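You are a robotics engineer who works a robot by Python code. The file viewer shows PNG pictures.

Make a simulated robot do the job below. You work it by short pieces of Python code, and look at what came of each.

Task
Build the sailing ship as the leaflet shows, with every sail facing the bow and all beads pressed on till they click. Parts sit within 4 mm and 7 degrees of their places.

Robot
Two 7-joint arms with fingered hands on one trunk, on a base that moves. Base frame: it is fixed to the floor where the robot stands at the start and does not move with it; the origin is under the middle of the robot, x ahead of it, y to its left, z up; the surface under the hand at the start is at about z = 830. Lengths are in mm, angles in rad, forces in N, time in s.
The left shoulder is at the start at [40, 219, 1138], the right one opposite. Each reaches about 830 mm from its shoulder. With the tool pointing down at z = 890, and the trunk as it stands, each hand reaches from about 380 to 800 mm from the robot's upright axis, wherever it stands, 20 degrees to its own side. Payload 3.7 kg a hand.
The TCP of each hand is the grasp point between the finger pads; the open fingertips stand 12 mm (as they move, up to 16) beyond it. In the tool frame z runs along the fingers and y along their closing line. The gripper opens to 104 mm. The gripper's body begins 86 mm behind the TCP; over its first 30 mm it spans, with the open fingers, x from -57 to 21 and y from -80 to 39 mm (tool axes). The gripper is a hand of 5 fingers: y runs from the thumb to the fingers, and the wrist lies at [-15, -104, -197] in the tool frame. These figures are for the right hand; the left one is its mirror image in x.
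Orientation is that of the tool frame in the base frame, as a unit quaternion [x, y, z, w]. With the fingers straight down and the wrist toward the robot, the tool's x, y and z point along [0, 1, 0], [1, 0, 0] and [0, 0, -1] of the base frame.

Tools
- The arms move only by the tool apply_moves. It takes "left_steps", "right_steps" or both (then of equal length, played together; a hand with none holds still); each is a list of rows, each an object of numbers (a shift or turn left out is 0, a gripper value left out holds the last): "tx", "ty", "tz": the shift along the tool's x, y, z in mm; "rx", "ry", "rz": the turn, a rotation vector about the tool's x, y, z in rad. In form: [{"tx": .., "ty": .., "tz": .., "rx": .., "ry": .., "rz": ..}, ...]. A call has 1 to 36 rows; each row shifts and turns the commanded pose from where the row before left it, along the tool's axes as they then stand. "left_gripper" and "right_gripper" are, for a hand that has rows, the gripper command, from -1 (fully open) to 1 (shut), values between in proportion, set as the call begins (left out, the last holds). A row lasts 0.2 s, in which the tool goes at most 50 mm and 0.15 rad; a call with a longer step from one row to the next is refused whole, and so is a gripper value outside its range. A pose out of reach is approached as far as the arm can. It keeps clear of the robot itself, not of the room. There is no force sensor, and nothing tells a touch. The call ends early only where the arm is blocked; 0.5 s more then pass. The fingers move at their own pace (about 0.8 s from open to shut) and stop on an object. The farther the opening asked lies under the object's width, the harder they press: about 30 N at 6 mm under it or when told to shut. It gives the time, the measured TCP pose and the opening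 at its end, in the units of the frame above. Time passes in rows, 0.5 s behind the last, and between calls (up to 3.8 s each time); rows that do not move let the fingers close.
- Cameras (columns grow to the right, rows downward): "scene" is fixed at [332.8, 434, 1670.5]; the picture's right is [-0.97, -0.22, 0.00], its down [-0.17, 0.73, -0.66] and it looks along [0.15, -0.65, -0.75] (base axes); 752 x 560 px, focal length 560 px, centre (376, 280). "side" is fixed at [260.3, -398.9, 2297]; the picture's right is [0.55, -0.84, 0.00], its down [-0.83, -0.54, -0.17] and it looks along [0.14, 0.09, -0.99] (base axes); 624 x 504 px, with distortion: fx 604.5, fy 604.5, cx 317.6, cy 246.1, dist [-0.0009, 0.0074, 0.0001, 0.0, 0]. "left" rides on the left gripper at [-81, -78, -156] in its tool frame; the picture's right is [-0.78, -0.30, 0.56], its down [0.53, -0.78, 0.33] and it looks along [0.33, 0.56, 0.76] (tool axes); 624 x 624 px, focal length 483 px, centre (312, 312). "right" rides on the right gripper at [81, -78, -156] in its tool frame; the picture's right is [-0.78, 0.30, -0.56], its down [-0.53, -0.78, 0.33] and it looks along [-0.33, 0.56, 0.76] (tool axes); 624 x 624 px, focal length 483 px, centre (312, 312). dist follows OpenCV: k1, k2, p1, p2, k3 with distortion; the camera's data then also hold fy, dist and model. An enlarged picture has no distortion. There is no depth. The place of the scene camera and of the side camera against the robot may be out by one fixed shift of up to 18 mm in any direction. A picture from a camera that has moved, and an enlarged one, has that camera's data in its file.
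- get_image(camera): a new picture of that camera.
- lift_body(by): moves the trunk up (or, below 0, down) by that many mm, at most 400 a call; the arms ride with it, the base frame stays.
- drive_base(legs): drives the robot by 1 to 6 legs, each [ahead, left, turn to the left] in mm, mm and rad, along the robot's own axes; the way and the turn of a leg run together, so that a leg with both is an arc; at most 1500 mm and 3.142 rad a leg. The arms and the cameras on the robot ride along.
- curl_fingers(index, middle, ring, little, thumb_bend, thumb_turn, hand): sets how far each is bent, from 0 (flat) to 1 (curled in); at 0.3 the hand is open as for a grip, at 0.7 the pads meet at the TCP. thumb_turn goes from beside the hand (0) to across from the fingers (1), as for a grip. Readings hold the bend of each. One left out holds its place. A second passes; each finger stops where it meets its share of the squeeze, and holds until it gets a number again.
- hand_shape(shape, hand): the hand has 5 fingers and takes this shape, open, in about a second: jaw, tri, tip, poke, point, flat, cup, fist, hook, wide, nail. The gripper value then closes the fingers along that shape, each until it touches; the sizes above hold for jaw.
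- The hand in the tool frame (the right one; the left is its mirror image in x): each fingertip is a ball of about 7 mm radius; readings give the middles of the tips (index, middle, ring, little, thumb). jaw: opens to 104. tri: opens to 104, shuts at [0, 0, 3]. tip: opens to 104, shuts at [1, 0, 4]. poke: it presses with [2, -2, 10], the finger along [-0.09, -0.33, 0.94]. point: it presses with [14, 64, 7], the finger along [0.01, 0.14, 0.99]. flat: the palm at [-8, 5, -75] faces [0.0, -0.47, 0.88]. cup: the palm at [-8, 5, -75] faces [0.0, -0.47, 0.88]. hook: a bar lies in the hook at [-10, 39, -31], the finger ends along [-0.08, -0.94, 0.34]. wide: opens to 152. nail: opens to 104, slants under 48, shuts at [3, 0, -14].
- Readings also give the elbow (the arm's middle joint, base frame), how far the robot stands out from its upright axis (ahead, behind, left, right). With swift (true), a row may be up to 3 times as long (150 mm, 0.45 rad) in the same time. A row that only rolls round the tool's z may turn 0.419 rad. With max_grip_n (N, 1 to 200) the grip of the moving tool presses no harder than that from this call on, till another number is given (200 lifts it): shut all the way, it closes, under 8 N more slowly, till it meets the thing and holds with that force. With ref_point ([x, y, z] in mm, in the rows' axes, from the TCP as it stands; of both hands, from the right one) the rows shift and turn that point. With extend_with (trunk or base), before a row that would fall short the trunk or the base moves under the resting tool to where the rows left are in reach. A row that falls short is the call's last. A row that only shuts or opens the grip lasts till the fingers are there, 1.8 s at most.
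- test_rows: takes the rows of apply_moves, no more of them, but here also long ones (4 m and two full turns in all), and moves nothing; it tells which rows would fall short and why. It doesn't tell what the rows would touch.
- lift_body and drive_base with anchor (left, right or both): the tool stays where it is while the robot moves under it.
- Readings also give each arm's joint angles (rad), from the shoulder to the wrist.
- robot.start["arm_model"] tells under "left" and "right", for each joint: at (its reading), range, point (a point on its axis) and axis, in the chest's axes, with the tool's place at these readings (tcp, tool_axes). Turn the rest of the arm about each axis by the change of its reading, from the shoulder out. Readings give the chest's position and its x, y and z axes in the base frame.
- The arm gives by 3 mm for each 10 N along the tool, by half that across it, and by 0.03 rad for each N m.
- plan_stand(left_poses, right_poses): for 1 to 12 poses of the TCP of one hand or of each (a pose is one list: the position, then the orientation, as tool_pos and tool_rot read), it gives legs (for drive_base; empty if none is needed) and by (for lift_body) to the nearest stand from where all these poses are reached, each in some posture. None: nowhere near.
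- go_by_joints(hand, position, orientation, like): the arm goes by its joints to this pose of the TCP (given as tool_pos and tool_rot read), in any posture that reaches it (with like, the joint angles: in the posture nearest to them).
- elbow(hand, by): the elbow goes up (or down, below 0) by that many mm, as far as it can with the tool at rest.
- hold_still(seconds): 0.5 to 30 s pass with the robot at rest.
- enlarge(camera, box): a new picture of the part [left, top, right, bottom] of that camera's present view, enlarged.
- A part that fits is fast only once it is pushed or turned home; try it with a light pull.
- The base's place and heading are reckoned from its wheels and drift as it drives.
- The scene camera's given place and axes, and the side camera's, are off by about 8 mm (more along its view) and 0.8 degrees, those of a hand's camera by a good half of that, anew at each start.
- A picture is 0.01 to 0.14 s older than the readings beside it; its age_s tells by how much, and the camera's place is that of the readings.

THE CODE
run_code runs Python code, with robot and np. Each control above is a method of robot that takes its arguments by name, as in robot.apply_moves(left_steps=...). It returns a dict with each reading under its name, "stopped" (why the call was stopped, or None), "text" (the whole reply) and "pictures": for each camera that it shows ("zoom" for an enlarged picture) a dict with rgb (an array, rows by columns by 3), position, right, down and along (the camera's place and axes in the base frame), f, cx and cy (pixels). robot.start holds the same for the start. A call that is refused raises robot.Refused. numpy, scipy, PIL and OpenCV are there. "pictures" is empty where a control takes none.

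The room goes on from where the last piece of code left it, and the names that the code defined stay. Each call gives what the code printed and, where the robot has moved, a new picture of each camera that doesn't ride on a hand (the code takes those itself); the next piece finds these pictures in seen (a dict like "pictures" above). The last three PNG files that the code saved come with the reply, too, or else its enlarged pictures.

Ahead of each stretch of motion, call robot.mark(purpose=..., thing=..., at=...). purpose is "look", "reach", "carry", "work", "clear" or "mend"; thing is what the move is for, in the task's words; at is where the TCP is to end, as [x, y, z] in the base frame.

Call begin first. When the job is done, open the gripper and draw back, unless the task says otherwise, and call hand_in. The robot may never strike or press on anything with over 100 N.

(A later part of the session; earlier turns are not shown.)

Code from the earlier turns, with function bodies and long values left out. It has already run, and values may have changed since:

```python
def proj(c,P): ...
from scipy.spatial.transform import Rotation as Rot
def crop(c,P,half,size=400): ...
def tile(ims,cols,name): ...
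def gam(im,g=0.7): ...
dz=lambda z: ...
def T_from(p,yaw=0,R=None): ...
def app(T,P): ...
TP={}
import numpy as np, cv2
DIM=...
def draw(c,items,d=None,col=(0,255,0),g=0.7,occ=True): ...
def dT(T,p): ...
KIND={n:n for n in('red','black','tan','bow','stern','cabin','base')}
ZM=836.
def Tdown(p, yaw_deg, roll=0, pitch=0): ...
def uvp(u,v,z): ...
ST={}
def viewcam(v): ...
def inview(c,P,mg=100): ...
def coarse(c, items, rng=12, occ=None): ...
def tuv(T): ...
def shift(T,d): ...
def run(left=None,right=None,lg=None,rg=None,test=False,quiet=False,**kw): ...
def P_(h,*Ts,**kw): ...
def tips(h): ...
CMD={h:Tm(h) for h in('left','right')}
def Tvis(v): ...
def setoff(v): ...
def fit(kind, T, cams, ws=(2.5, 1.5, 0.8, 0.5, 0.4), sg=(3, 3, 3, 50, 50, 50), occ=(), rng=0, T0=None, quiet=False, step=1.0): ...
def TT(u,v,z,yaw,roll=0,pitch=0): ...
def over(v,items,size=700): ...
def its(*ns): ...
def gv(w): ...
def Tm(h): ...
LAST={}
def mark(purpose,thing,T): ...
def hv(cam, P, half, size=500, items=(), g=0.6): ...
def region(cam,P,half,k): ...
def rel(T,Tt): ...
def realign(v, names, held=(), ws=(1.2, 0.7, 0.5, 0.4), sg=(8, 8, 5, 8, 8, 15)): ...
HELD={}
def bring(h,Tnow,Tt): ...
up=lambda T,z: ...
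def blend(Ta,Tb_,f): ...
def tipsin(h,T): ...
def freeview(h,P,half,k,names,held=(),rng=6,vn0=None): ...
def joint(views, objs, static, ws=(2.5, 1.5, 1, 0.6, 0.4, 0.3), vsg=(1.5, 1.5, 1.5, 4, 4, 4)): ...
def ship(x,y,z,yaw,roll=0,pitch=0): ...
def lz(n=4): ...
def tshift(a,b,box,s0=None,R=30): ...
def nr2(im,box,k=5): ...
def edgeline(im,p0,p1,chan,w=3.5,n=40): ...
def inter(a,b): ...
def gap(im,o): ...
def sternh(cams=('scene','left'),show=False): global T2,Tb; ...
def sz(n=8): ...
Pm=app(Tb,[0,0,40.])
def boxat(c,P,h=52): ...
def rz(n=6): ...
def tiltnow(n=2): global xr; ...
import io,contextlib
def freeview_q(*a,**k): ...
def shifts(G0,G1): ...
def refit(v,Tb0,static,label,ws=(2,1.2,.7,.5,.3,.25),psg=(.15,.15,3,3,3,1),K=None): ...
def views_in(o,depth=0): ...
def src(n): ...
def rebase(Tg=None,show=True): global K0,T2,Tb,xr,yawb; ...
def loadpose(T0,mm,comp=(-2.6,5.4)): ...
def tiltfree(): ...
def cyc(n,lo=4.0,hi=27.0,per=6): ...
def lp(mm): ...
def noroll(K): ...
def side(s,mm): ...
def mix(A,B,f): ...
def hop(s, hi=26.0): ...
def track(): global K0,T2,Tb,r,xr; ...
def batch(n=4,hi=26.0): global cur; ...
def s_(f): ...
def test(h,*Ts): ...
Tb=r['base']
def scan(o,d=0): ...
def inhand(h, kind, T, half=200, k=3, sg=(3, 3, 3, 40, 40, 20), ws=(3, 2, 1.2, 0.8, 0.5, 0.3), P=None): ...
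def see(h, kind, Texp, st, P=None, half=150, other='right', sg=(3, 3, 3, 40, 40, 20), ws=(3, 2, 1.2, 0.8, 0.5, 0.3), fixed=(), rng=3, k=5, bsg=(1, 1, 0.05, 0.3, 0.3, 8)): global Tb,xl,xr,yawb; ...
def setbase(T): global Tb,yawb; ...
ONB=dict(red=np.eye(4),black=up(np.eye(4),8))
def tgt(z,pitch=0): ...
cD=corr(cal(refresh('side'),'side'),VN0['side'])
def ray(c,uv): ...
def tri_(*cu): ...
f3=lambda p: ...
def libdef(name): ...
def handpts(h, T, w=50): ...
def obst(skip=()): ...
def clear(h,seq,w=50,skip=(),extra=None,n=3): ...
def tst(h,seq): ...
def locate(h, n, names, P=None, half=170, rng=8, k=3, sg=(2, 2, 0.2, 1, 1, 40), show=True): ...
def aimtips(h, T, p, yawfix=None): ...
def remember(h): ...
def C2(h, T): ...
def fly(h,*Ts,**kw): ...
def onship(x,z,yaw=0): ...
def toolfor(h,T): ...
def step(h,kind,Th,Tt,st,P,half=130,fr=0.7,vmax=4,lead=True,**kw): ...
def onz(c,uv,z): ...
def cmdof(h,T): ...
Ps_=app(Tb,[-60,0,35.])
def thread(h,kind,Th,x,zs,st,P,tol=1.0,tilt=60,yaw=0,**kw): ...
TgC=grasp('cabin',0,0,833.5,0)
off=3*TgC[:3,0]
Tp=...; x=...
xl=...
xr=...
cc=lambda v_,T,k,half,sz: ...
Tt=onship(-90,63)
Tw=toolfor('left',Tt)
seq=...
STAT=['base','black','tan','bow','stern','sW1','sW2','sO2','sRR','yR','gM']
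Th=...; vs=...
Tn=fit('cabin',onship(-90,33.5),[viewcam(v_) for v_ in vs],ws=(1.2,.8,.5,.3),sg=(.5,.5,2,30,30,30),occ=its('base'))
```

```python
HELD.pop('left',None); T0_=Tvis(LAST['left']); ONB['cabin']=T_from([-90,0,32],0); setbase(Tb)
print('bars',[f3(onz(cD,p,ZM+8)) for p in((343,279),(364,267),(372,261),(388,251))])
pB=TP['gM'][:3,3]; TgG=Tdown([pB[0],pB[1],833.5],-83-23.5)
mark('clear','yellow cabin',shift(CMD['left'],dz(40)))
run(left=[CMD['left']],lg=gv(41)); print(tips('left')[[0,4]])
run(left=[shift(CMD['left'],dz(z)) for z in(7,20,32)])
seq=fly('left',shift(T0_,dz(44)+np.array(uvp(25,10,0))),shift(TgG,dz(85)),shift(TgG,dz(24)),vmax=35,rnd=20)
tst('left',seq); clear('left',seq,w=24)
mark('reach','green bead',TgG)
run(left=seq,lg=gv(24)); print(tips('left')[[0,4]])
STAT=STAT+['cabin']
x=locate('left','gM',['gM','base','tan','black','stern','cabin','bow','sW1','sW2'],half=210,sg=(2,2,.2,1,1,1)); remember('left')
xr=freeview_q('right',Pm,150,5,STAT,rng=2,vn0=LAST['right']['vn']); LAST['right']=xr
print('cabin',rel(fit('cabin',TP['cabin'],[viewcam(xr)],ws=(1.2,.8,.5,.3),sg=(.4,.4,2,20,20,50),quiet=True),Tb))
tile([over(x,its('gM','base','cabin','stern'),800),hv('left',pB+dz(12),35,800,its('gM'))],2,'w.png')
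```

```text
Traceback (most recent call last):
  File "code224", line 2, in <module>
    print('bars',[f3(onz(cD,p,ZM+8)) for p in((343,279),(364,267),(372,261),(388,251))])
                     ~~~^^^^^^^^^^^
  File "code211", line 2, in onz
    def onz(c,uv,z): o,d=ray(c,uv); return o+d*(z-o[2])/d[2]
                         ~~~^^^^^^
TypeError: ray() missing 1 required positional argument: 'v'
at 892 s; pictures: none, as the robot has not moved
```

```python
def ray2(c,uv):
    d=np.array(c['along'])+(uv[0]-c['cx'])/c['f']*np.array(c['right'])+(uv[1]-c['cy'])/c['f']*np.array(c['down']); return np.array(c['position']),d/np.linalg.norm(d)
def onz(c,uv,z): o,d=ray2(c,uv); return o+d*(z-o[2])/d[2]
print('bars',[f3(onz(cD,p,ZM+8)) for p in((343,279),(364,267),(372,261),(388,251))])
pB=TP['gM'][:3,3]; TgG=Tdown([pB[0],pB[1],833.5],-83-23.5)
mark('clear','yellow cabin',shift(CMD['left'],dz(40)))
run(left=[CMD['left']],lg=gv(41)); print(tips('left')[[0,4]])
run(left=[shift(CMD['left'],dz(z)) for z in(7,20,32)])
seq=fly('left',shift(T0_,dz(44)+np.array(uvp(25,10,0))),shift(TgG,dz(85)),shift(TgG,dz(24)),vmax=35,rnd=20)
tst('left',seq); clear('left',seq,w=24)
mark('reach','green bead',TgG)
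run(left=seq,lg=gv(24)); print(tips('left')[[0,4]])
STAT=STAT+['cabin']
x=locate('left','gM',['gM','base','tan','black','stern','cabin','bow','sW1','sW2'],half=210,sg=(2,2,.2,1,1,1)); remember('left')
xr=freeview_q('right',Pm,150,5,STAT,rng=2,vn0=LAST['right']['vn']); LAST['right']=xr
print('cabin',rel(fit('cabin',TP['cabin'],[viewcam(xr)],ws=(1.2,.8,.5,.3),sg=(.4,.4,2,20,20,50),quiet=True),Tb))
tile([over(x,its('gM','base','cabin','stern'),800),hv('left',pB+dz(12),35,800,its('gM'))],2,'w.png')
```

```text
bars [array([ 540. , -156.1,  845.3]), array([ 599.1, -160.1,  845.3]), array([ 623.7, -158.7,  845.3]), array([ 670.4, -160. ,  845.3])]
left t 893.5 rows 1 cmd [ 513.4  -254.79  890.98  -84.1 ] dev [-4.38  1.24  0.92  1.59 10.01  8.1 ] w 42.4
[[ -0.7  28.3 -14.1]
 [ -0.8 -29.2 -14.8]]
left t 894.6 rows 3 cmd [ 513.4  -254.79  922.98  -84.1 ] dev [-3.78 -0.14 -0.08  1.59 10.01  8.1 ] w 41.9
9 every row is in reach
left 
clear [((3.3, 8, 1), 'gM'), ((10.7, 0, 1), 'postS'), ((13.0, 0, 0), 'cabin')]
left t 896.7 rows 9 cmd [ 610.84 -204.95  856.94  -83.52] dev [-5.23  2.11 -1.44  3.67  5.88  3.86] w 24.6
[[ -2.6  19.8 -13.4]
 [ -1.8 -20.7 -15.3]]
  left vn [-1.52  1.38 -2.03 -4.52 -3.25 -0.78] n 694 mad 0.083
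gM shift [ 0.09 -0.01  0.1  -0.  ]
tool [ 608.79 -201.09  857.32  -83.04] tips in gM [[-8.4, -16.2, 33.2], [3.9, 22.4, 35.3]]
cabin [-90.06   0.22  32.1    0.37   0.86   0.98]
at 897 s; pictures: scene, side, w.png
```

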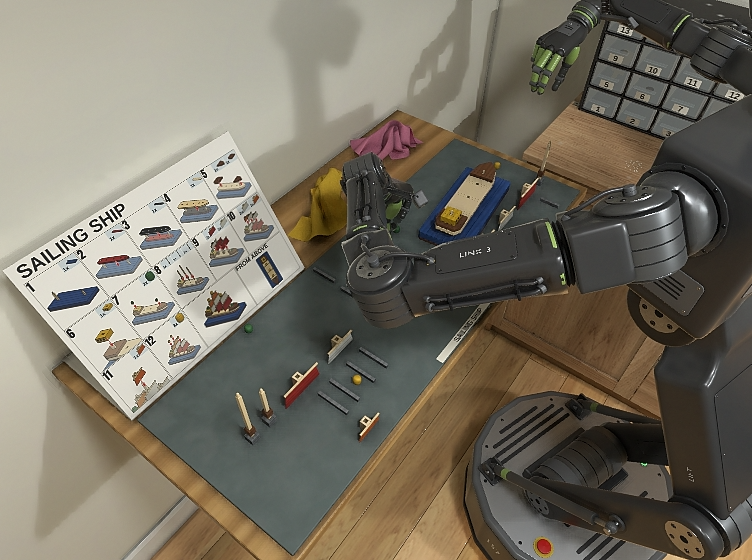

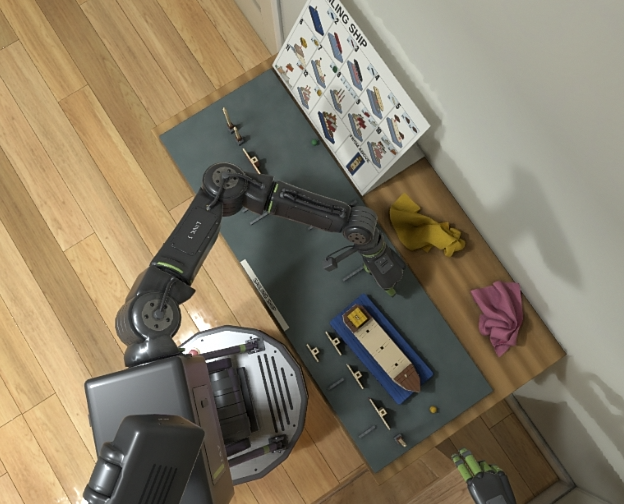

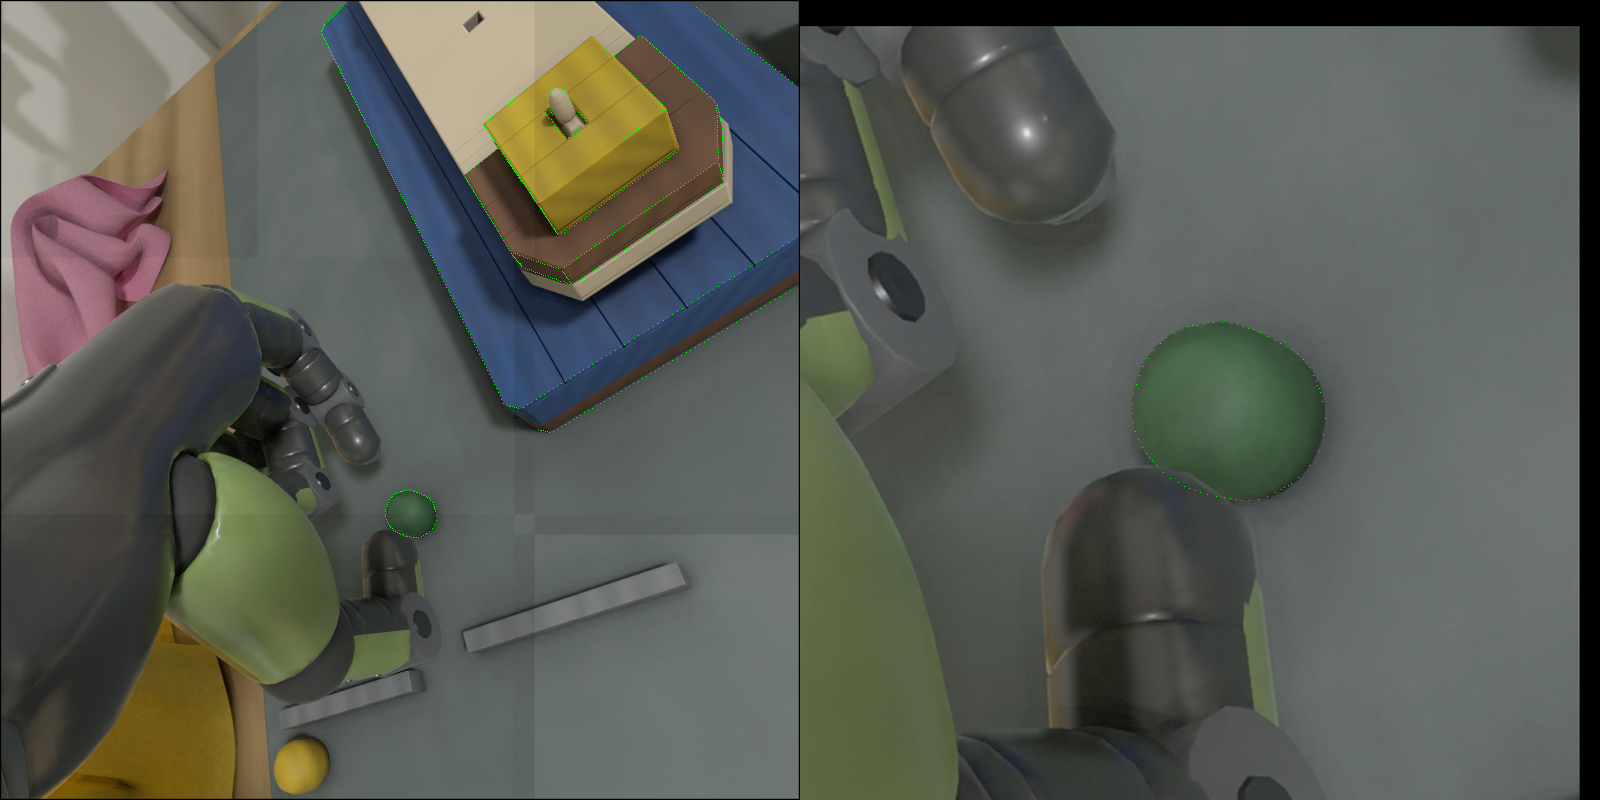

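```python
NB=['gM','base','tan','black','stern','cabin']
Tg=aimtips('left',TP['gM'],[0,0,10.4])
run(left=P_('left',shift(Tg,dz(15)),Tg,vmax=8,acc=5,vend=3,rnd=3))
x=locate('left','gM',NB,half=210,rng=3,sg=(1,1,.2,1,1,1),show=False)
def offtool(h,T):
    # the part's origin seen from the middle between the tips, in tool axes
    return app(np.linalg.inv(Tvis(LAST[h])),T[:3,3])-tips(h)[[0,4]].mean(0)
e=offtool('left',TP['gM']); print(e)
tile([hv('left',pB+dz(8),28,600,its('gM')),hv('right',pB+dz(12),35,600,its('gM'))],2,'w.png')
```

```text
left t 898.0 rows 5 cmd [ 614.11 -206.9   833.07  -83.52] dev [-4.84  1.4  -1.07  3.67  5.88  3.86] w 24.6
  left vn [-0.72 -0.05 -0.29 -4.64 -2.74  1.36] n 565 mad 0.082
gM shift [ 0.15 -0.06  0.05 -0.  ]
tool [ 611.99 -203.13  832.91  -83.  ] tips in gM [[-6.4, -19.3, 8.7], [5.8, 19.3, 10.9]]
[ 0.25 -0.03  9.8 ]
at 898 s; pictures: scene, side, w.png
```

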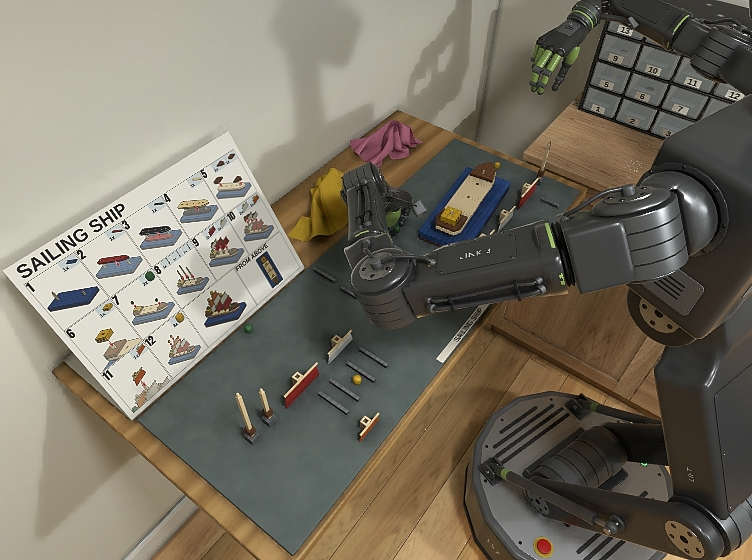

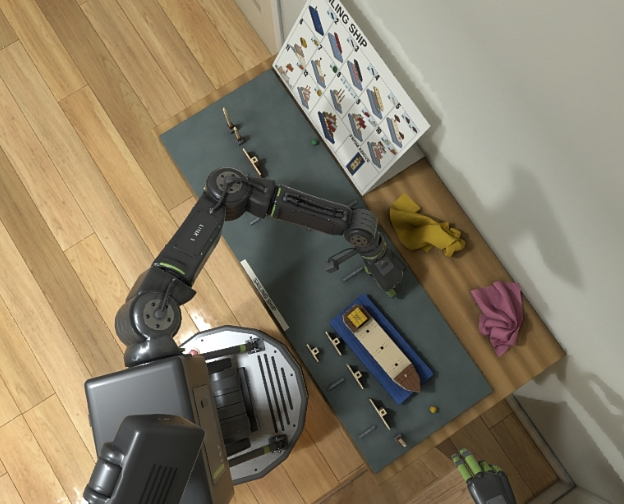

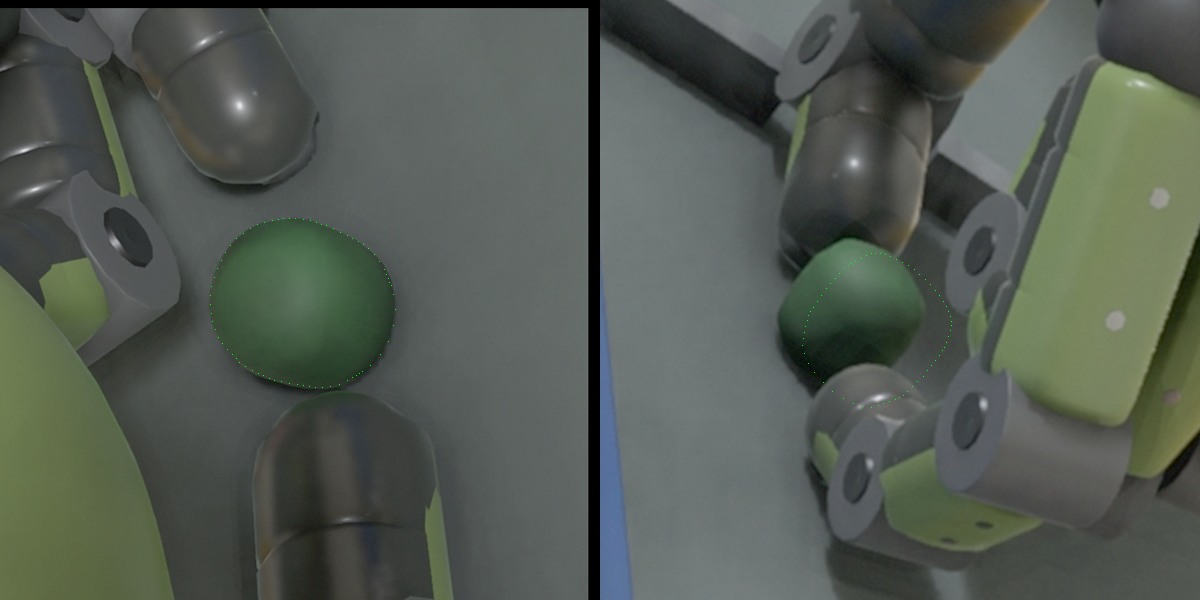

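```python
T0_=Tvis(LAST['left'])
run(left=[CMD['left']]*2,lg=1,max_grip_n=5); print(tips('left')[[0,4]])
mark('carry','green bead',ship(-90,0,42,0))
run(left=[shift(CMD['left'],dz(z)) for z in(5,12,20,25)]); print(tips('left')[[0,4]])
Tp=TP.pop('gM'); HELD['left']=np.linalg.inv(T0_)@Tp; STAT.remove('gM')
Te_=up(Tp,25)
xl=freeview_q('left',Te_[:3,3],210,3,['base','tan','black','stern','cabin'],[('bead',Te_)],rng=2,vn0=LAST['left']['vn']); LAST['left']=xl; setoff(xl)
xr=freeview_q('right',app(Tb,[-110,40,10.]),110,6,STAT,[('bead',Te_)],rng=2,vn0=LAST['right']['vn']); LAST['right']=xr
Tn=fit('bead',Te_,[viewcam(xl),viewcam(xr)],ws=(2,1.2,.8,.5,.3),sg=(2,2,2,150,150,1)); HELD['left']=np.linalg.inv(Tvis(xl))@Tn
print(rel(Tn,Tp),offtool('left',Tn))
tile([cc(xl,up(Tn,0),'bead',25,600),cc(xr,Tn,'bead',25,600)],2,'w.png')
```

```text
left t 899.1 rows 2 cmd [ 614.11 -206.9   833.07  -83.52] dev [-4.97  1.45 -1.07  3.67  5.88  3.86] w 12.1
[[ -2.5  11.4 -13.9]
 [ -2.9 -15.4 -15.9]]
left t 900.3 rows 4 cmd [ 614.11 -206.9   858.07  -83.52] dev [-4.76  1.22 -1.67  3.67  5.88  3.86] w 9.2
[[ -3.7  10.4 -12.5]
 [ -3.5 -14.5 -15.9]]
fit bead d [  -0.23    1.1    -0.18  146.12 -110.01    0.01] sd [ 0.14  0.2   0.11 29.29 27.74  1.  ] n [9, 44] mad [0.099, 0.043]
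[  -0.23    1.1    24.82  146.12 -110.01    0.01] [1.22 0.94 9.14]
at 900 s; pictures: scene, side, w.png
```

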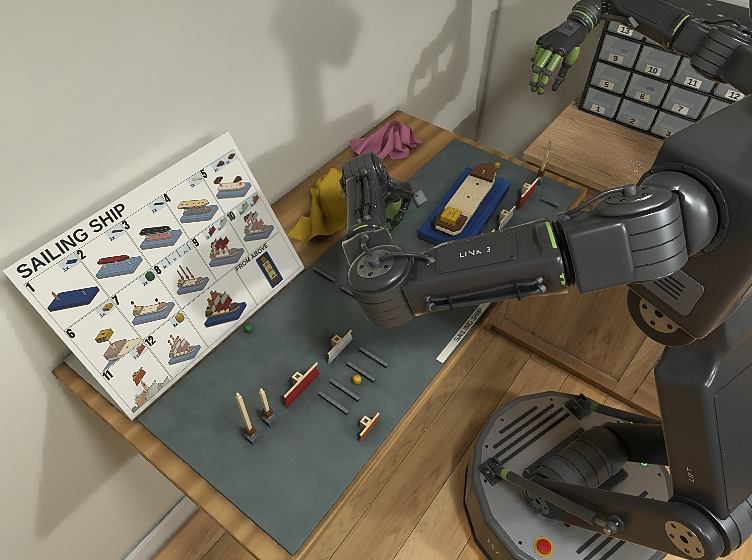

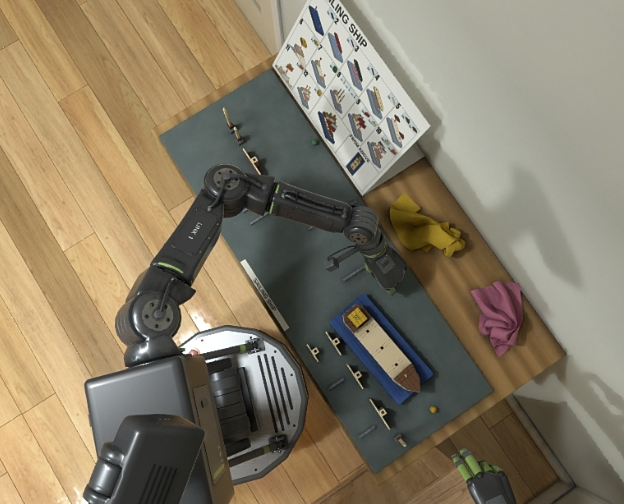

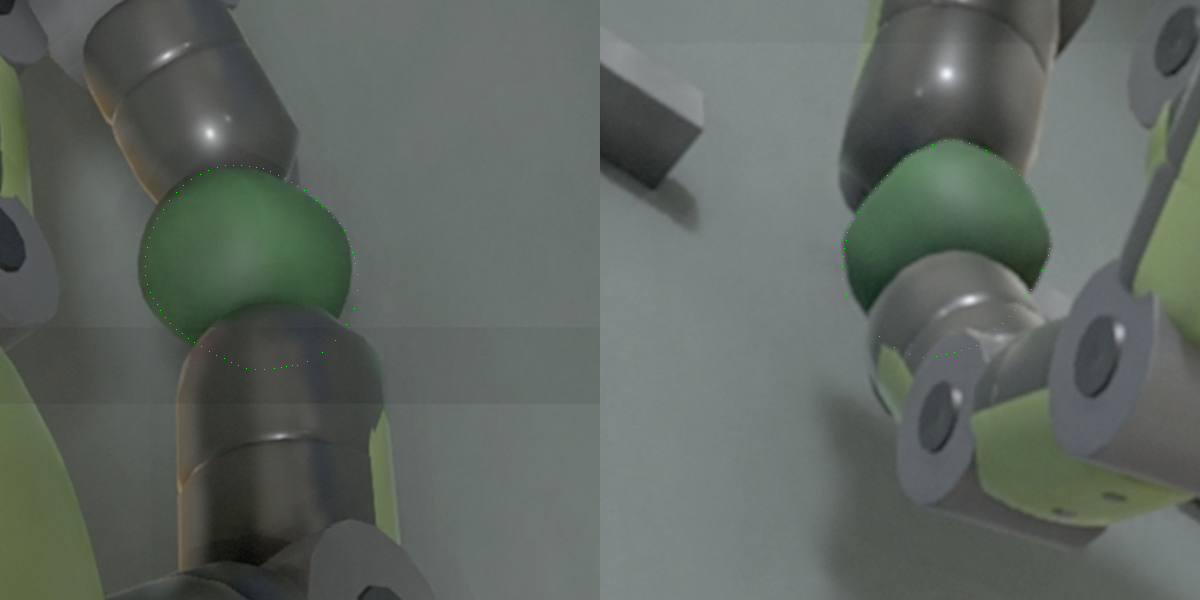

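```python
from scipy.spatial import ConvexHull
from scipy.optimize import least_squares
def beadpts():
    R,H=DIM['eR'],DIM['eH']; pr=[(R*DIM['e0'],0),(R*DIM['e1'],H*0.22),(R,H*0.5),(R*DIM['e2'],H*0.75),(R*DIM['e3'],H*0.92),(R*0.3,H)]
    a=np.arange(48)*np.pi/24; return np.vstack([np.c_[r*np.cos(a),r*np.sin(a),np.full(48,z)] for r,z in pr])
BP=beadpts()
def beadcontour(v,T,col):
    c=crop(viewcam(v),app(T,[0,0,7.]),16,480); im=cv2.GaussianBlur(c['rgb'].astype(np.float32),(0,0),1.6); R,G,B=im[...,0],im[...,1],im[...,2]
    g=(G-(R+B)/2)/(G+8) if col=='g' else ((R+G)/2-B)/((R+G)/2+8)
    yy,xx=np.mgrid[:480,:480]; near=np.hypot(xx-240,yy-240)<75; hi=np.percentile(g[near],70); th_=(hi+(0.06 if col=='g' else 0.15 if hi<0.6 else 0.3))/2
    n,lab=cv2.connectedComponents((g>th_).astype(np.uint8)); k=np.bincount(lab[near&(lab>0)]).argmax()
    cs,_=cv2.findContours((lab==k).astype(np.uint8),cv2.RETR_EXTERNAL,cv2.CHAIN_APPROX_NONE); p=max(cs,key=len)[:,0,:].astype(float)[::4]
    return c,p
def beadfit(views,T,col,sg=(2,2,2,200,200),show=True,grow=0.0):
    C=[beadcontour(v,T,col) for v in views]; Tc_=up(T,7)
    def pose(x): return up(dT(Tc_,np.r_[x,0]),-7)
    def dist(x):
        out=[]
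        for c,p in C:
            q=proj(c,app(pose(x),BP)); E=ConvexHull(q).equations; out.append(((p@E[:,:2].T+E[:,2]).max(1)+0.5)/15-grow)
        return out
    x=np.zeros(5)
    for s in(1.0,0.4,0.15,0.1):
        def f(x):
            d=np.concatenate(dist(x)); r=np.where(d>0,np.sign(d)*np.sqrt(np.log1p((d/(2*s))**2))*2,-np.sqrt((d/s)**2/(1+(d/s)**2)))*s/0.1/3
            return np.r_[r,x/np.array(sg)]
        x=least_squares(f,x,x_scale=[1,1,1,100,100],diff_step=None).x
    Tn=pose(x); D=dist(x); print('bead d',x.round(2),'inliers',[int((np.abs(d)<.15).sum()) for d in D],'of',[len(d) for d in D])
    if show:
        ims=[]
        for (c,p),d in zip(C,D):
            im=gam(c['rgb'],.6).copy(); q=proj(c,app(Tn,BP)); cv2.polylines(im,[np.int32(q[ConvexHull(q).vertices])],True,(255,0,255),1)
            for (a,b),e in zip(p,d): cv2.circle(im,(int(a),int(b)),1,(255,255,255) if abs(e)<.15 else (255,0,0),-1)
            ax=proj(c,app(Tn,[[0,0,0],[0,0,14.]])); cv2.line(im,tuple(np.int32(ax[0])),tuple(np.int32(ax[1])),(0,255,255),1); ims.append(im)
        tile(ims,len(ims),'w.png')
    return Tn
Tn=beadfit([xl,xr],Te_,'g'); HELD['left']=np.linalg.inv(Tvis(xl))@Tn
print(rel(Tn,Tp),offtool('left',Tn),HELD['left'][:3,2])
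```

```text
bead d [ -1.16   0.43   0.8  116.85  -2.16] inliers [103, 47] of [175, 176]
[ -1.14   1.25  25.85 116.85  -2.16  -0.  ] [0.31 1.04 8.11] [ 0.03  0.11 -0.99]
at 900 s; pictures: w.png
```

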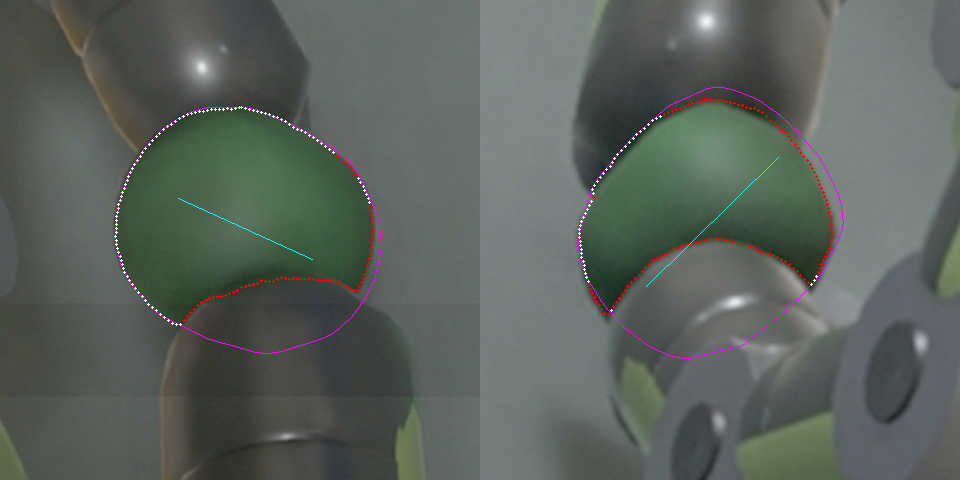

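```python
def beadfit(views,T,col,sg=(2,2,2,200,200),show=True,vs_=0.3):
    C=[beadcontour(v,T,col) for v in views]; Tc_=up(T,7); n=len(C); S=np.r_[sg,0.15,[vs_]*(2*n)]
    def pose(x): return up(dT(Tc_,np.r_[x[:5],0]),-7)
    def sil(x,i): return proj(C[i][0],app(pose(x),BP))+x[6+2*i:8+2*i]*15
    def dist(x):
        out=[]
        for i,(c,p) in enumerate(C):
            E=ConvexHull(sil(x,i)).equations; out.append(((p@E[:,:2].T+E[:,2]).max(1)+0.5)/15+0.08+x[5])
        return out
    x=np.zeros(len(S))
    for s in(1.5,0.7,0.4,0.25,0.15):
        def f(x):
            d=np.concatenate(dist(x)); r=np.where(d>0,np.sqrt(np.log1p((d/(2*s))**2))*2,-np.sqrt((d/s)**2/(1+(d/s)**2)))*s/0.1/2.5
            return np.r_[r,x/S]
        x=least_squares(f,x,x_scale=S).x
    Tn=pose(x); D=dist(x); print('bead d',x.round(2),'inliers',[int((np.abs(d)<.15).sum()) for d in D],'of',[len(d) for d in D])
    if show:
        ims=[]
        for i,((c,p),d) in enumerate(zip(C,D)):
            im=gam(c['rgb'],.6).copy(); q=sil(x,i); cv2.polylines(im,[np.int32(q[ConvexHull(q).vertices])],True,(255,0,255),1)
            for (a,b),e in zip(p,d): cv2.circle(im,(int(a),int(b)),1,(255,255,255) if abs(e)<.15 else (255,0,0),-1)
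            ax=proj(c,app(Tn,[[0,0,0],[0,0,14.]])); cv2.line(im,tuple(np.int32(ax[0])),tuple(np.int32(ax[1])),(0,255,255),1); ims.append(im)
        tile(ims,len(ims),'w.png')
    return Tn
Tn=beadfit([xl,xr],Te_,'g'); HELD['left']=np.linalg.inv(Tvis(xl))@Tn
print(rel(Tn,Tp),offtool('left',Tn),HELD['left'][:3,2])
```

```text
bead d [-1.18  0.3   0.54 67.31 -0.86 -0.04 -0.19 -0.01 -0.22  0.01] inliers [107, 64] of [175, 176]
[-1.18  0.77 25.56 67.31 -0.86  0.  ] [0.41 1.51 8.4 ] [ 0.02  0.06 -1.  ]
at 900 s; pictures: w.png
```

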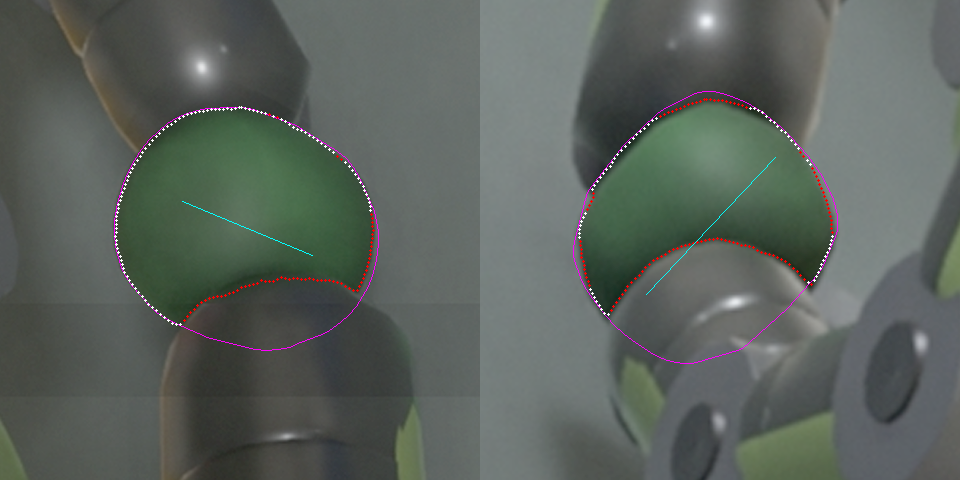

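```python
def upright(T,p,yaw=0):
    z=T[:3,2]; ax=np.cross(z,[0,0,1.]); R=Rot.from_rotvec(ax/max(np.linalg.norm(ax),1e-9)*np.arccos(np.clip(z[2],-1,1))).as_matrix()
    return T_from(p,R=Rot.from_euler('z',yaw,degrees=True).as_matrix()@R@T[:3,:3])
def seebead(h,col,st,P,half=130,other='right',tiltsg=60,Texp=None,show=True,rng=5):
    vs=[]
    if h:
        x=region(h,P,half+40,4); x['vn']=np.zeros(6); Te=Tvis(x)@HELD[h]
        s,z=coarse(viewcam(x),[(KIND[n],TP[n]) for n in st if inview(viewcam(x),TP[n][:3,3],30)],rng,[('bead',Te)]); x['vn'][:2]-=s
        with contextlib.redirect_stdout(io.StringIO()): realign(x,st,[('bead',Te)],ws=(2.5,1.5,1,.6,.4),sg=(3,3,3,6,6,6))
        Texp=Tvis(x)@HELD[h]; vs.append(x)
    if other: vs.append(freeview_q(other,P,half,6,st,[('bead',Texp)],rng=2,vn0=LAST[other]['vn']))
    objs=dict(base=['base',Tb,(1,1,.05,.3,.3,8),None])
    for n in st:
        if n in ONB: objs[n]=[KIND[n],ONB[n],(.1,.1,.05,1,1,2),'base']
    with contextlib.redirect_stdout(io.StringIO()): q=joint(vs,objs,[n for n in st if n!='base' and n not in ONB],ws=(1.5,.8,.5,.3))
    mv=rel(q['base'],Tb)[[0,1,5]]; setbase(q['base'])
    for v_ in vs: LAST[v_['cam']]=v_; setoff(v_)
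    if h: Texp=Tvis(LAST[h])@HELD[h]
    Tn=beadfit(vs,Texp,col,sg=(1.5,1.5,1.5,tiltsg,tiltsg),show=show)
    if h: HELD[h]=np.linalg.inv(Tvis(LAST[h]))@Tn
    print('base moved',mv,'bead on base',rel(Tn,Tb)[:3],'axis',(Tb[:3,:3].T@Tn[:3,2])[:2]*1000,'t',ST['time']); return Tn,vs
Tt=upright(Tn,app(Tb,[-90,0,60.])); Tw=toolfor('left',Tt); print(tuv(Tw),Tw[:3,2])
seq=fly('left',shift(Tvis(xl),dz(70)+np.array(uvp(-15,-5,0))),shift(Tw,dz(20)),Tw,vmax=35,acc=10,vend=5,rnd=18)
tst('left',seq); clear('left',seq,w=15)
mark('carry','green bead',shift(Tw,dz(-14)))
run(left=seq)
Tn,vs=seebead('left','g',STAT,Ps_); remember('left')
```

```text
[ 514.22 -253.14  915.52  -83.09] [ 0.   -0.06 -1.  ]
11 every row is in reach
left 
clear [((-3.2, 10, 1), 'postS'), ((1.0, 10, 1), 'cabin'), ((14.9, 10, 1), 'stern')]
left t 902.8 rows 11 cmd [ 515.46 -255.17  915.08  -83.61] dev [-3.67  0.52  0.42 -0.91  8.73  6.35] w 9.1
bead d [ -2.74   8.42  -0.23 234.96 -90.    -3.61   1.14  -0.19   0.94   0.43] inliers [21, 14] of [505, 166]
base moved [-0.09  0.01 -0.06] bead on base [-99.26  -5.15  60.29] axis [248.96 -14.24] t 902.8
at 903 s; pictures: scene, side, w.png
```

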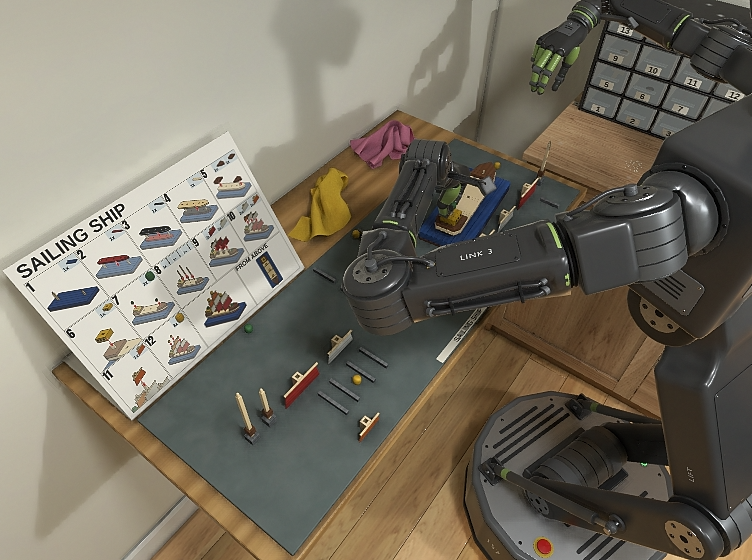

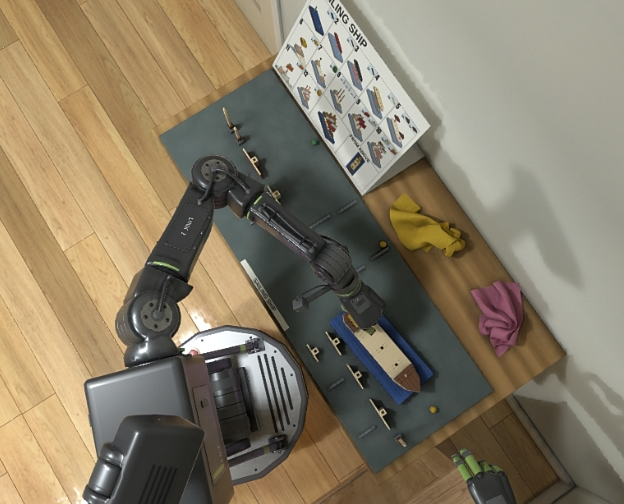

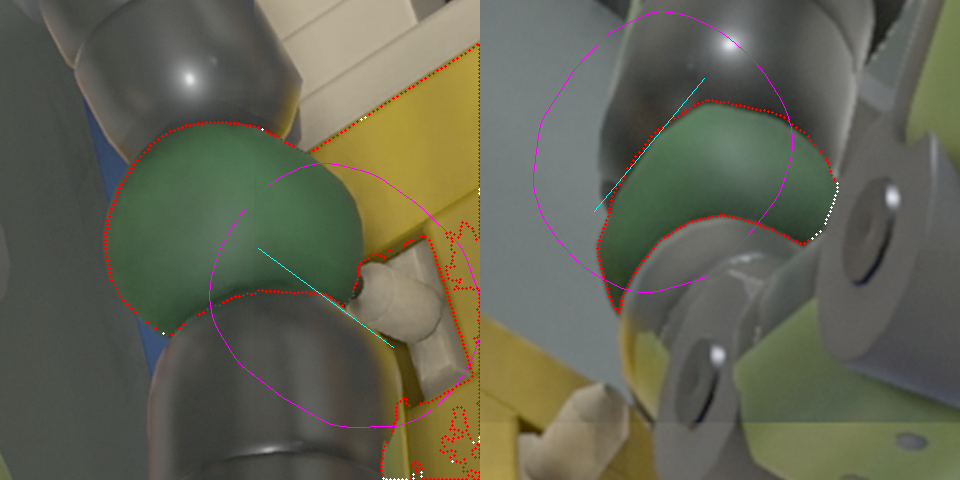

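```python
def beadcontour(v,T,col):
    c=crop(viewcam(v),app(T,[0,0,7.]),16,480); im=cv2.GaussianBlur(c['rgb'].astype(np.float32),(0,0),1.6); R,G,B=im[...,0],im[...,1],im[...,2]
    yy,xx=np.mgrid[:480,:480]; rr=np.hypot(xx-240,yy-240); near=rr<85
    if col=='g':
        g=(G-np.maximum(R,B))/(G+8); hi=np.percentile(g[near],75); th_=hi*0.5
    else:
        g=(np.minimum(R,G)-B)/(np.minimum(R,G)+8); hi=np.percentile(g[near],75); th_=hi*0.62
    m=((g>th_)&(rr<190)).astype(np.uint8); m=cv2.morphologyEx(m,cv2.MORPH_OPEN,np.ones((5,5),np.uint8))
    n,lab=cv2.connectedComponents(m); k=np.bincount(lab[near&(lab>0)]).argmax()
    cs,_=cv2.findContours((lab==k).astype(np.uint8),cv2.RETR_EXTERNAL,cv2.CHAIN_APPROX_NONE); p=max(cs,key=len)[:,0,:].astype(float)[::4]
    return c,p
HELD['left']=np.linalg.inv(Tw)@Tt
Tn,vs=seebead('left','g',STAT,Ps_)
```

```text
bead d [  0.27   0.26   0.57 105.09 -29.54  -0.02   0.07   0.01   0.09  -0.06] inliers [105, 51] of [172, 163]
base moved [-0.01 -0.    0.01] bead on base [-91.35  -0.04  60.87] axis [109.52   5.73] t 902.8
at 903 s; pictures: w.png
```

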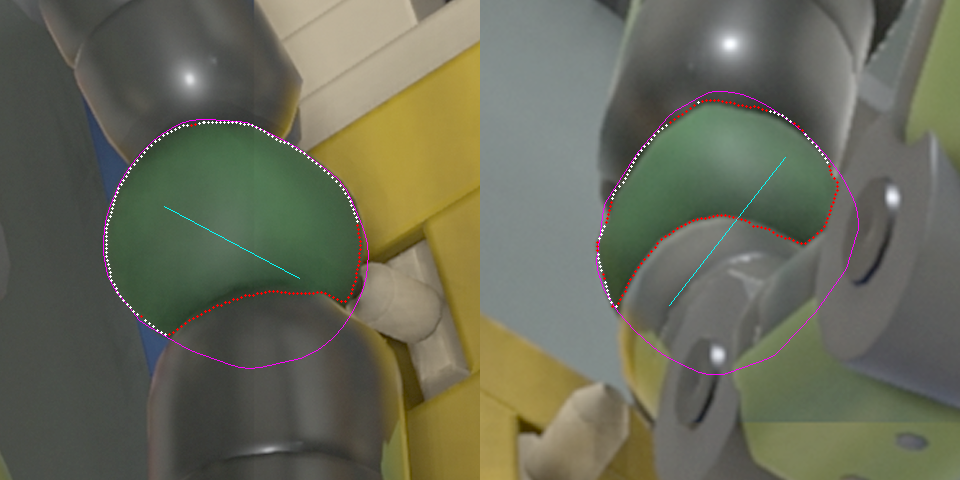

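```python
data=[(x,Tp,'g')]
for n,col in(('yR','y'),('yM','y'),('gL','g')):
    y=region('right',TP[n][:3,3]+dz(7),22,6); y['vn']=LAST['right']['vn'].copy(); data.append((y,TP[n],col))
y=region('left',TP['yR'][:3,3]+dz(7),22,6); y['vn']=LAST['left']['vn'].copy()
Cs=[beadcontour(v_,T,col)+(T,) for v_,T,col in data]
zs=np.array([0,.12,.25,.5,.75,.88,1]); a_=np.arange(48)*np.pi/24
def prof(p): return np.vstack([np.c_[r*np.cos(a_),r*np.sin(a_),np.full(48,z*p[7])] for r,z in zip(p[:7],zs)]+[[[0,0,p[7]+p[8]]]])
p0=np.array([5.6,6.5,7.1,7.5,7.1,6.5,5.6,13.6,0.2])
def fb(p,raw=False):
    out=[]
    for i,(c,q,T) in enumerate(Cs):
        E=ConvexHull(proj(c,app(T,prof(p)))+p[9+2*i:11+2*i]*15).equations; out.append(((q@E[:,:2].T+E[:,2]).max(1)+0.5)/15)
    if raw: return out
    return np.r_[np.concatenate([o*w for o,w in zip(out,(1,1,.5,.3))])/0.08,(p[:9]-p0)/1.0,p[9:]/3]
sol=least_squares(fb,np.r_[p0,np.zeros(2*len(Cs))],loss='soft_l1').x; print(sol.round(2),[round(float(np.median(np.abs(o))),3) for o in fb(sol,True)])
ims=[]
for i,(c,q,T) in enumerate(Cs):
    im=gam(c['rgb'],.6).copy(); s_=proj(c,app(T,prof(sol)))+sol[9+2*i:11+2*i]*15; cv2.polylines(im,[np.int32(s_[ConvexHull(s_).vertices])],True,(255,0,255),1)
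    for a,b in q: cv2.circle(im,(int(a),int(b)),1,(255,255,255),-1)
    ims.append(im)
tile(ims,4,'w.png')
```

```text
[ 3.7   5.25  6.92  7.54  7.27  6.42  3.57 16.94  0.2   1.25  0.57 -1.11  0.81 -1.26  1.3  -2.36  3.13] [0.094, 0.048, 0.113, 2.709]
at 903 s; pictures: w.png
```

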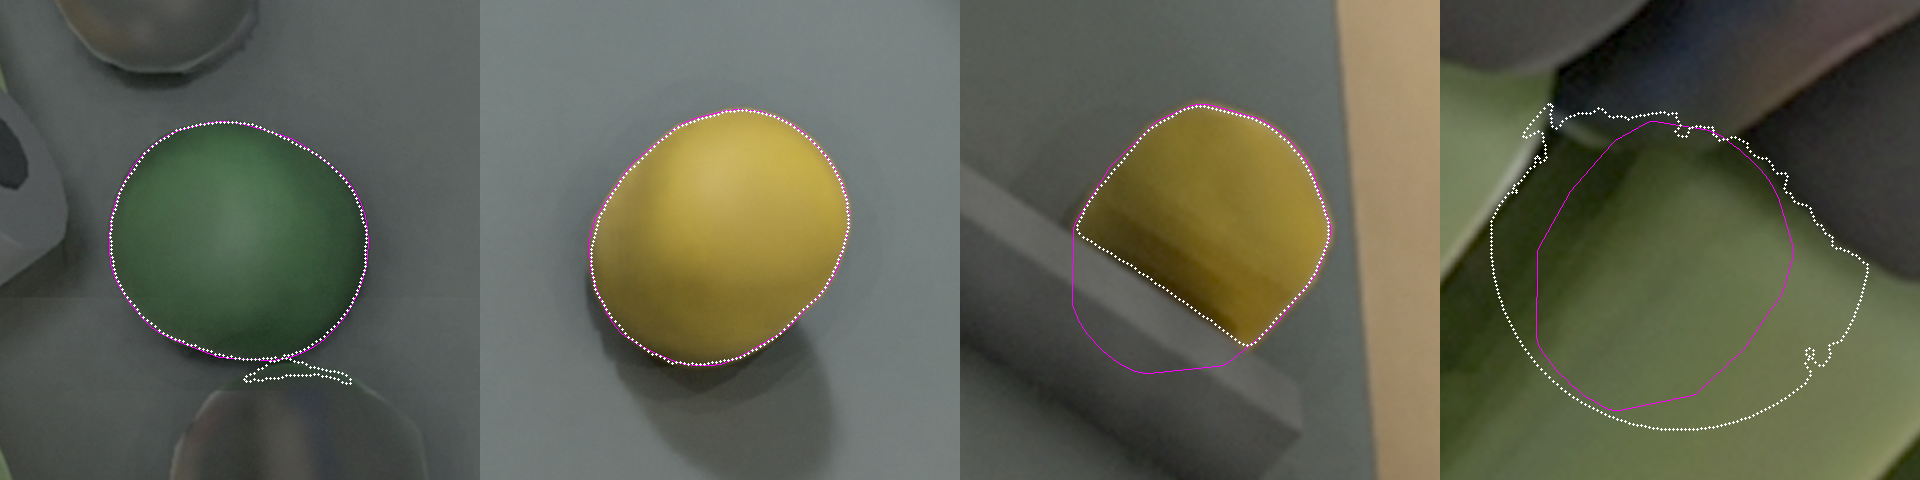

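```python
Cs=Cs[:3]
p0=np.array([5.9,6.7,7.15,7.5,7.15,6.7,5.9,13.6,0.2])
def fb2(p,s):
    d=np.concatenate([o*w for o,w in zip(fb(p,True),(1,1,.6))]); r=np.sign(d)*np.sqrt((d/s)**2/(1+(d/s)**2))*s/0.08
    return np.r_[r,(p[:9]-p0)/np.r_[[.6]*7,.5,.3],(p[:3]-p[6:3:-1])/0.15,p[9:]/3]
sol=np.r_[p0,0,0,-1,1,-1,1]
for s in(1,.5,.25,.15): sol=least_squares(fb2,sol,args=(s,)).x
print(sol.round(2),[round(float(np.median(np.abs(o))),3) for o in fb(sol,True)])
ims=[]
for i,(c,q,T) in enumerate(Cs):
    im=gam(c['rgb'],.6).copy(); s_=proj(c,app(T,prof(sol)))+sol[9+2*i:11+2*i]*15; cv2.polylines(im,[np.int32(s_[ConvexHull(s_).vertices])],True,(255,0,255),1)
    for a,b in q: cv2.circle(im,(int(a),int(b)),1,(255,255,255),-1)
    ims.append(im)
BP=prof(sol)
Tn2=beadfit(vs,upright(Tn,Tn[:3,3]+Tb[:3,0]*0.7),'g',sg=(1.5,1.5,1.5,200,200)); print(rel(Tn2,Tb)[:3],(Tb[:3,:3].T@Tn2[:3,2])[:2]*1000)
tile(ims,3,'w2.png')
```

```text
[ 4.41  6.53  7.23  7.48  7.24  6.54  4.32 14.68  0.2   0.14  0.12 -0.19 -0.04 -0.18  0.11] [0.048, 0.038, 0.078]
bead d [  0.04  -0.28  -0.66  63.25 -36.49  -0.08  -0.05   0.04  -0.07  -0.01] inliers [117, 79] of [171, 164]
[-90.89   0.2   60.24] [ 70.67 -16.81]
at 903 s; pictures: w.png, w2.png
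```

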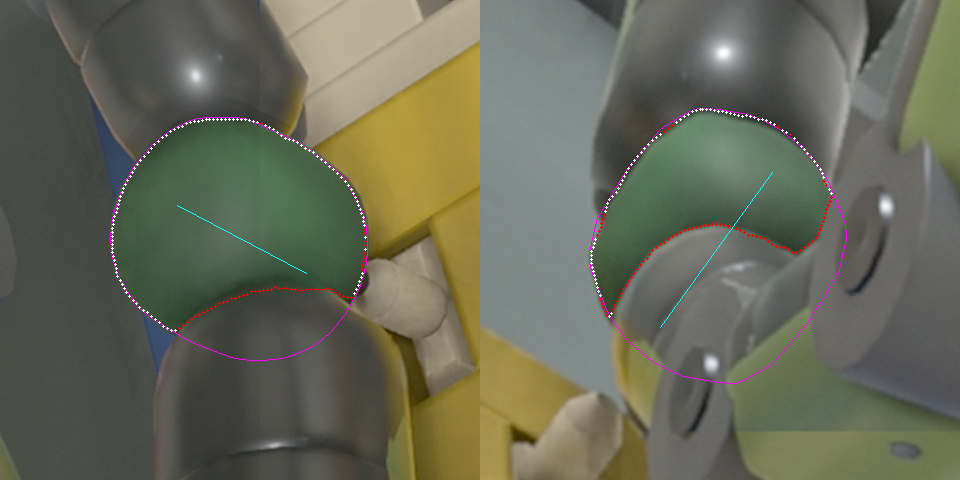

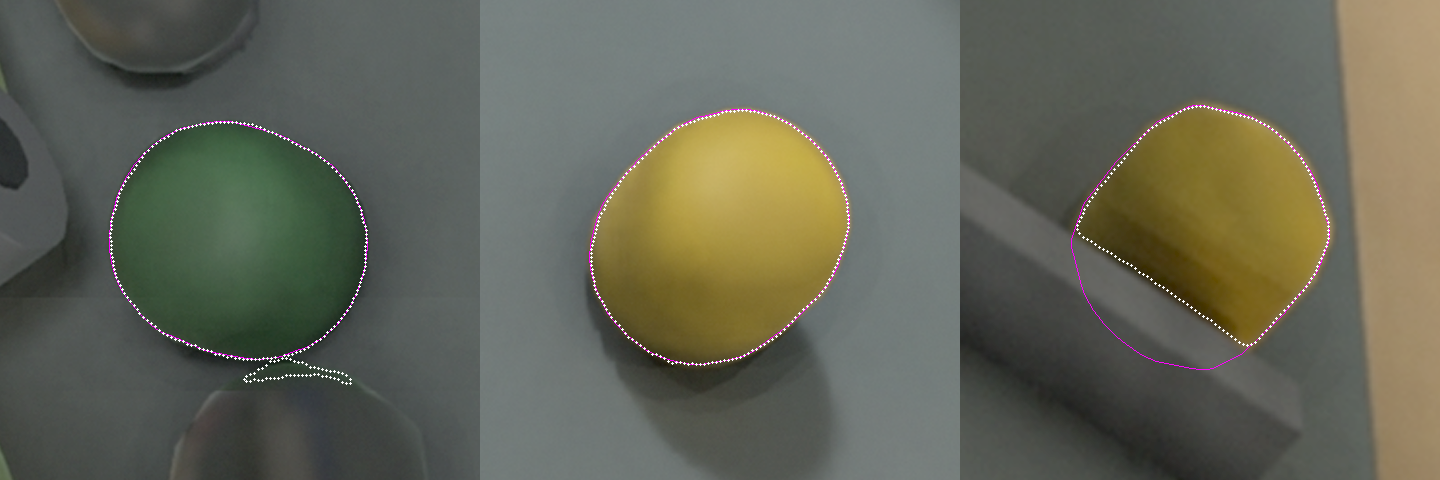

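```python
Tn=Tn2; HELD['left']=np.linalg.inv(Tvis(LAST['left']))@Tn
def beadstep(h,col,Tn,x_,z,st,P,fr=0.8,vmax=3,y_=0,**kw):
    Tt=blend(Tn,upright(Tn,Tn[:3,3]),fr); Tt[:3,3]=app(Tb,[x_,y_,z]); Tc=bring(h,Tn,Tt); d=(Tn[2,3]-Tt[2,3])
    way=[shift(Tc,dz(d*0.6)),Tc] if d>3.5 else [Tc]
    run(**{h:P_(h,*way,vmax=vmax,acc=3,vend=2.5,rnd=1,wmax=.04)})
    return seebead(h,col,st,P,rng=2,**kw)
Tn,vs=beadstep('left','g',Tn,-90,53.6,STAT,Ps_)
```

```text
left t 904.0 rows 4 cmd [ 515.32 -256.44  908.63  -83.54] dev [-3.59  0.68  0.07 -0.71  9.61  4.58] w 9.1
bead d [-0.04 -0.03  0.09  6.98 12.35 -0.03 -0.09 -0.01 -0.1   0.  ] inliers [117, 86] of [171, 159]
base moved [-0.01 -0.01 -0.07] bead on base [-89.83   0.55  53.46] axis [18.05 11.14] t 904.0
at 904 s; pictures: scene, side, w.png
```

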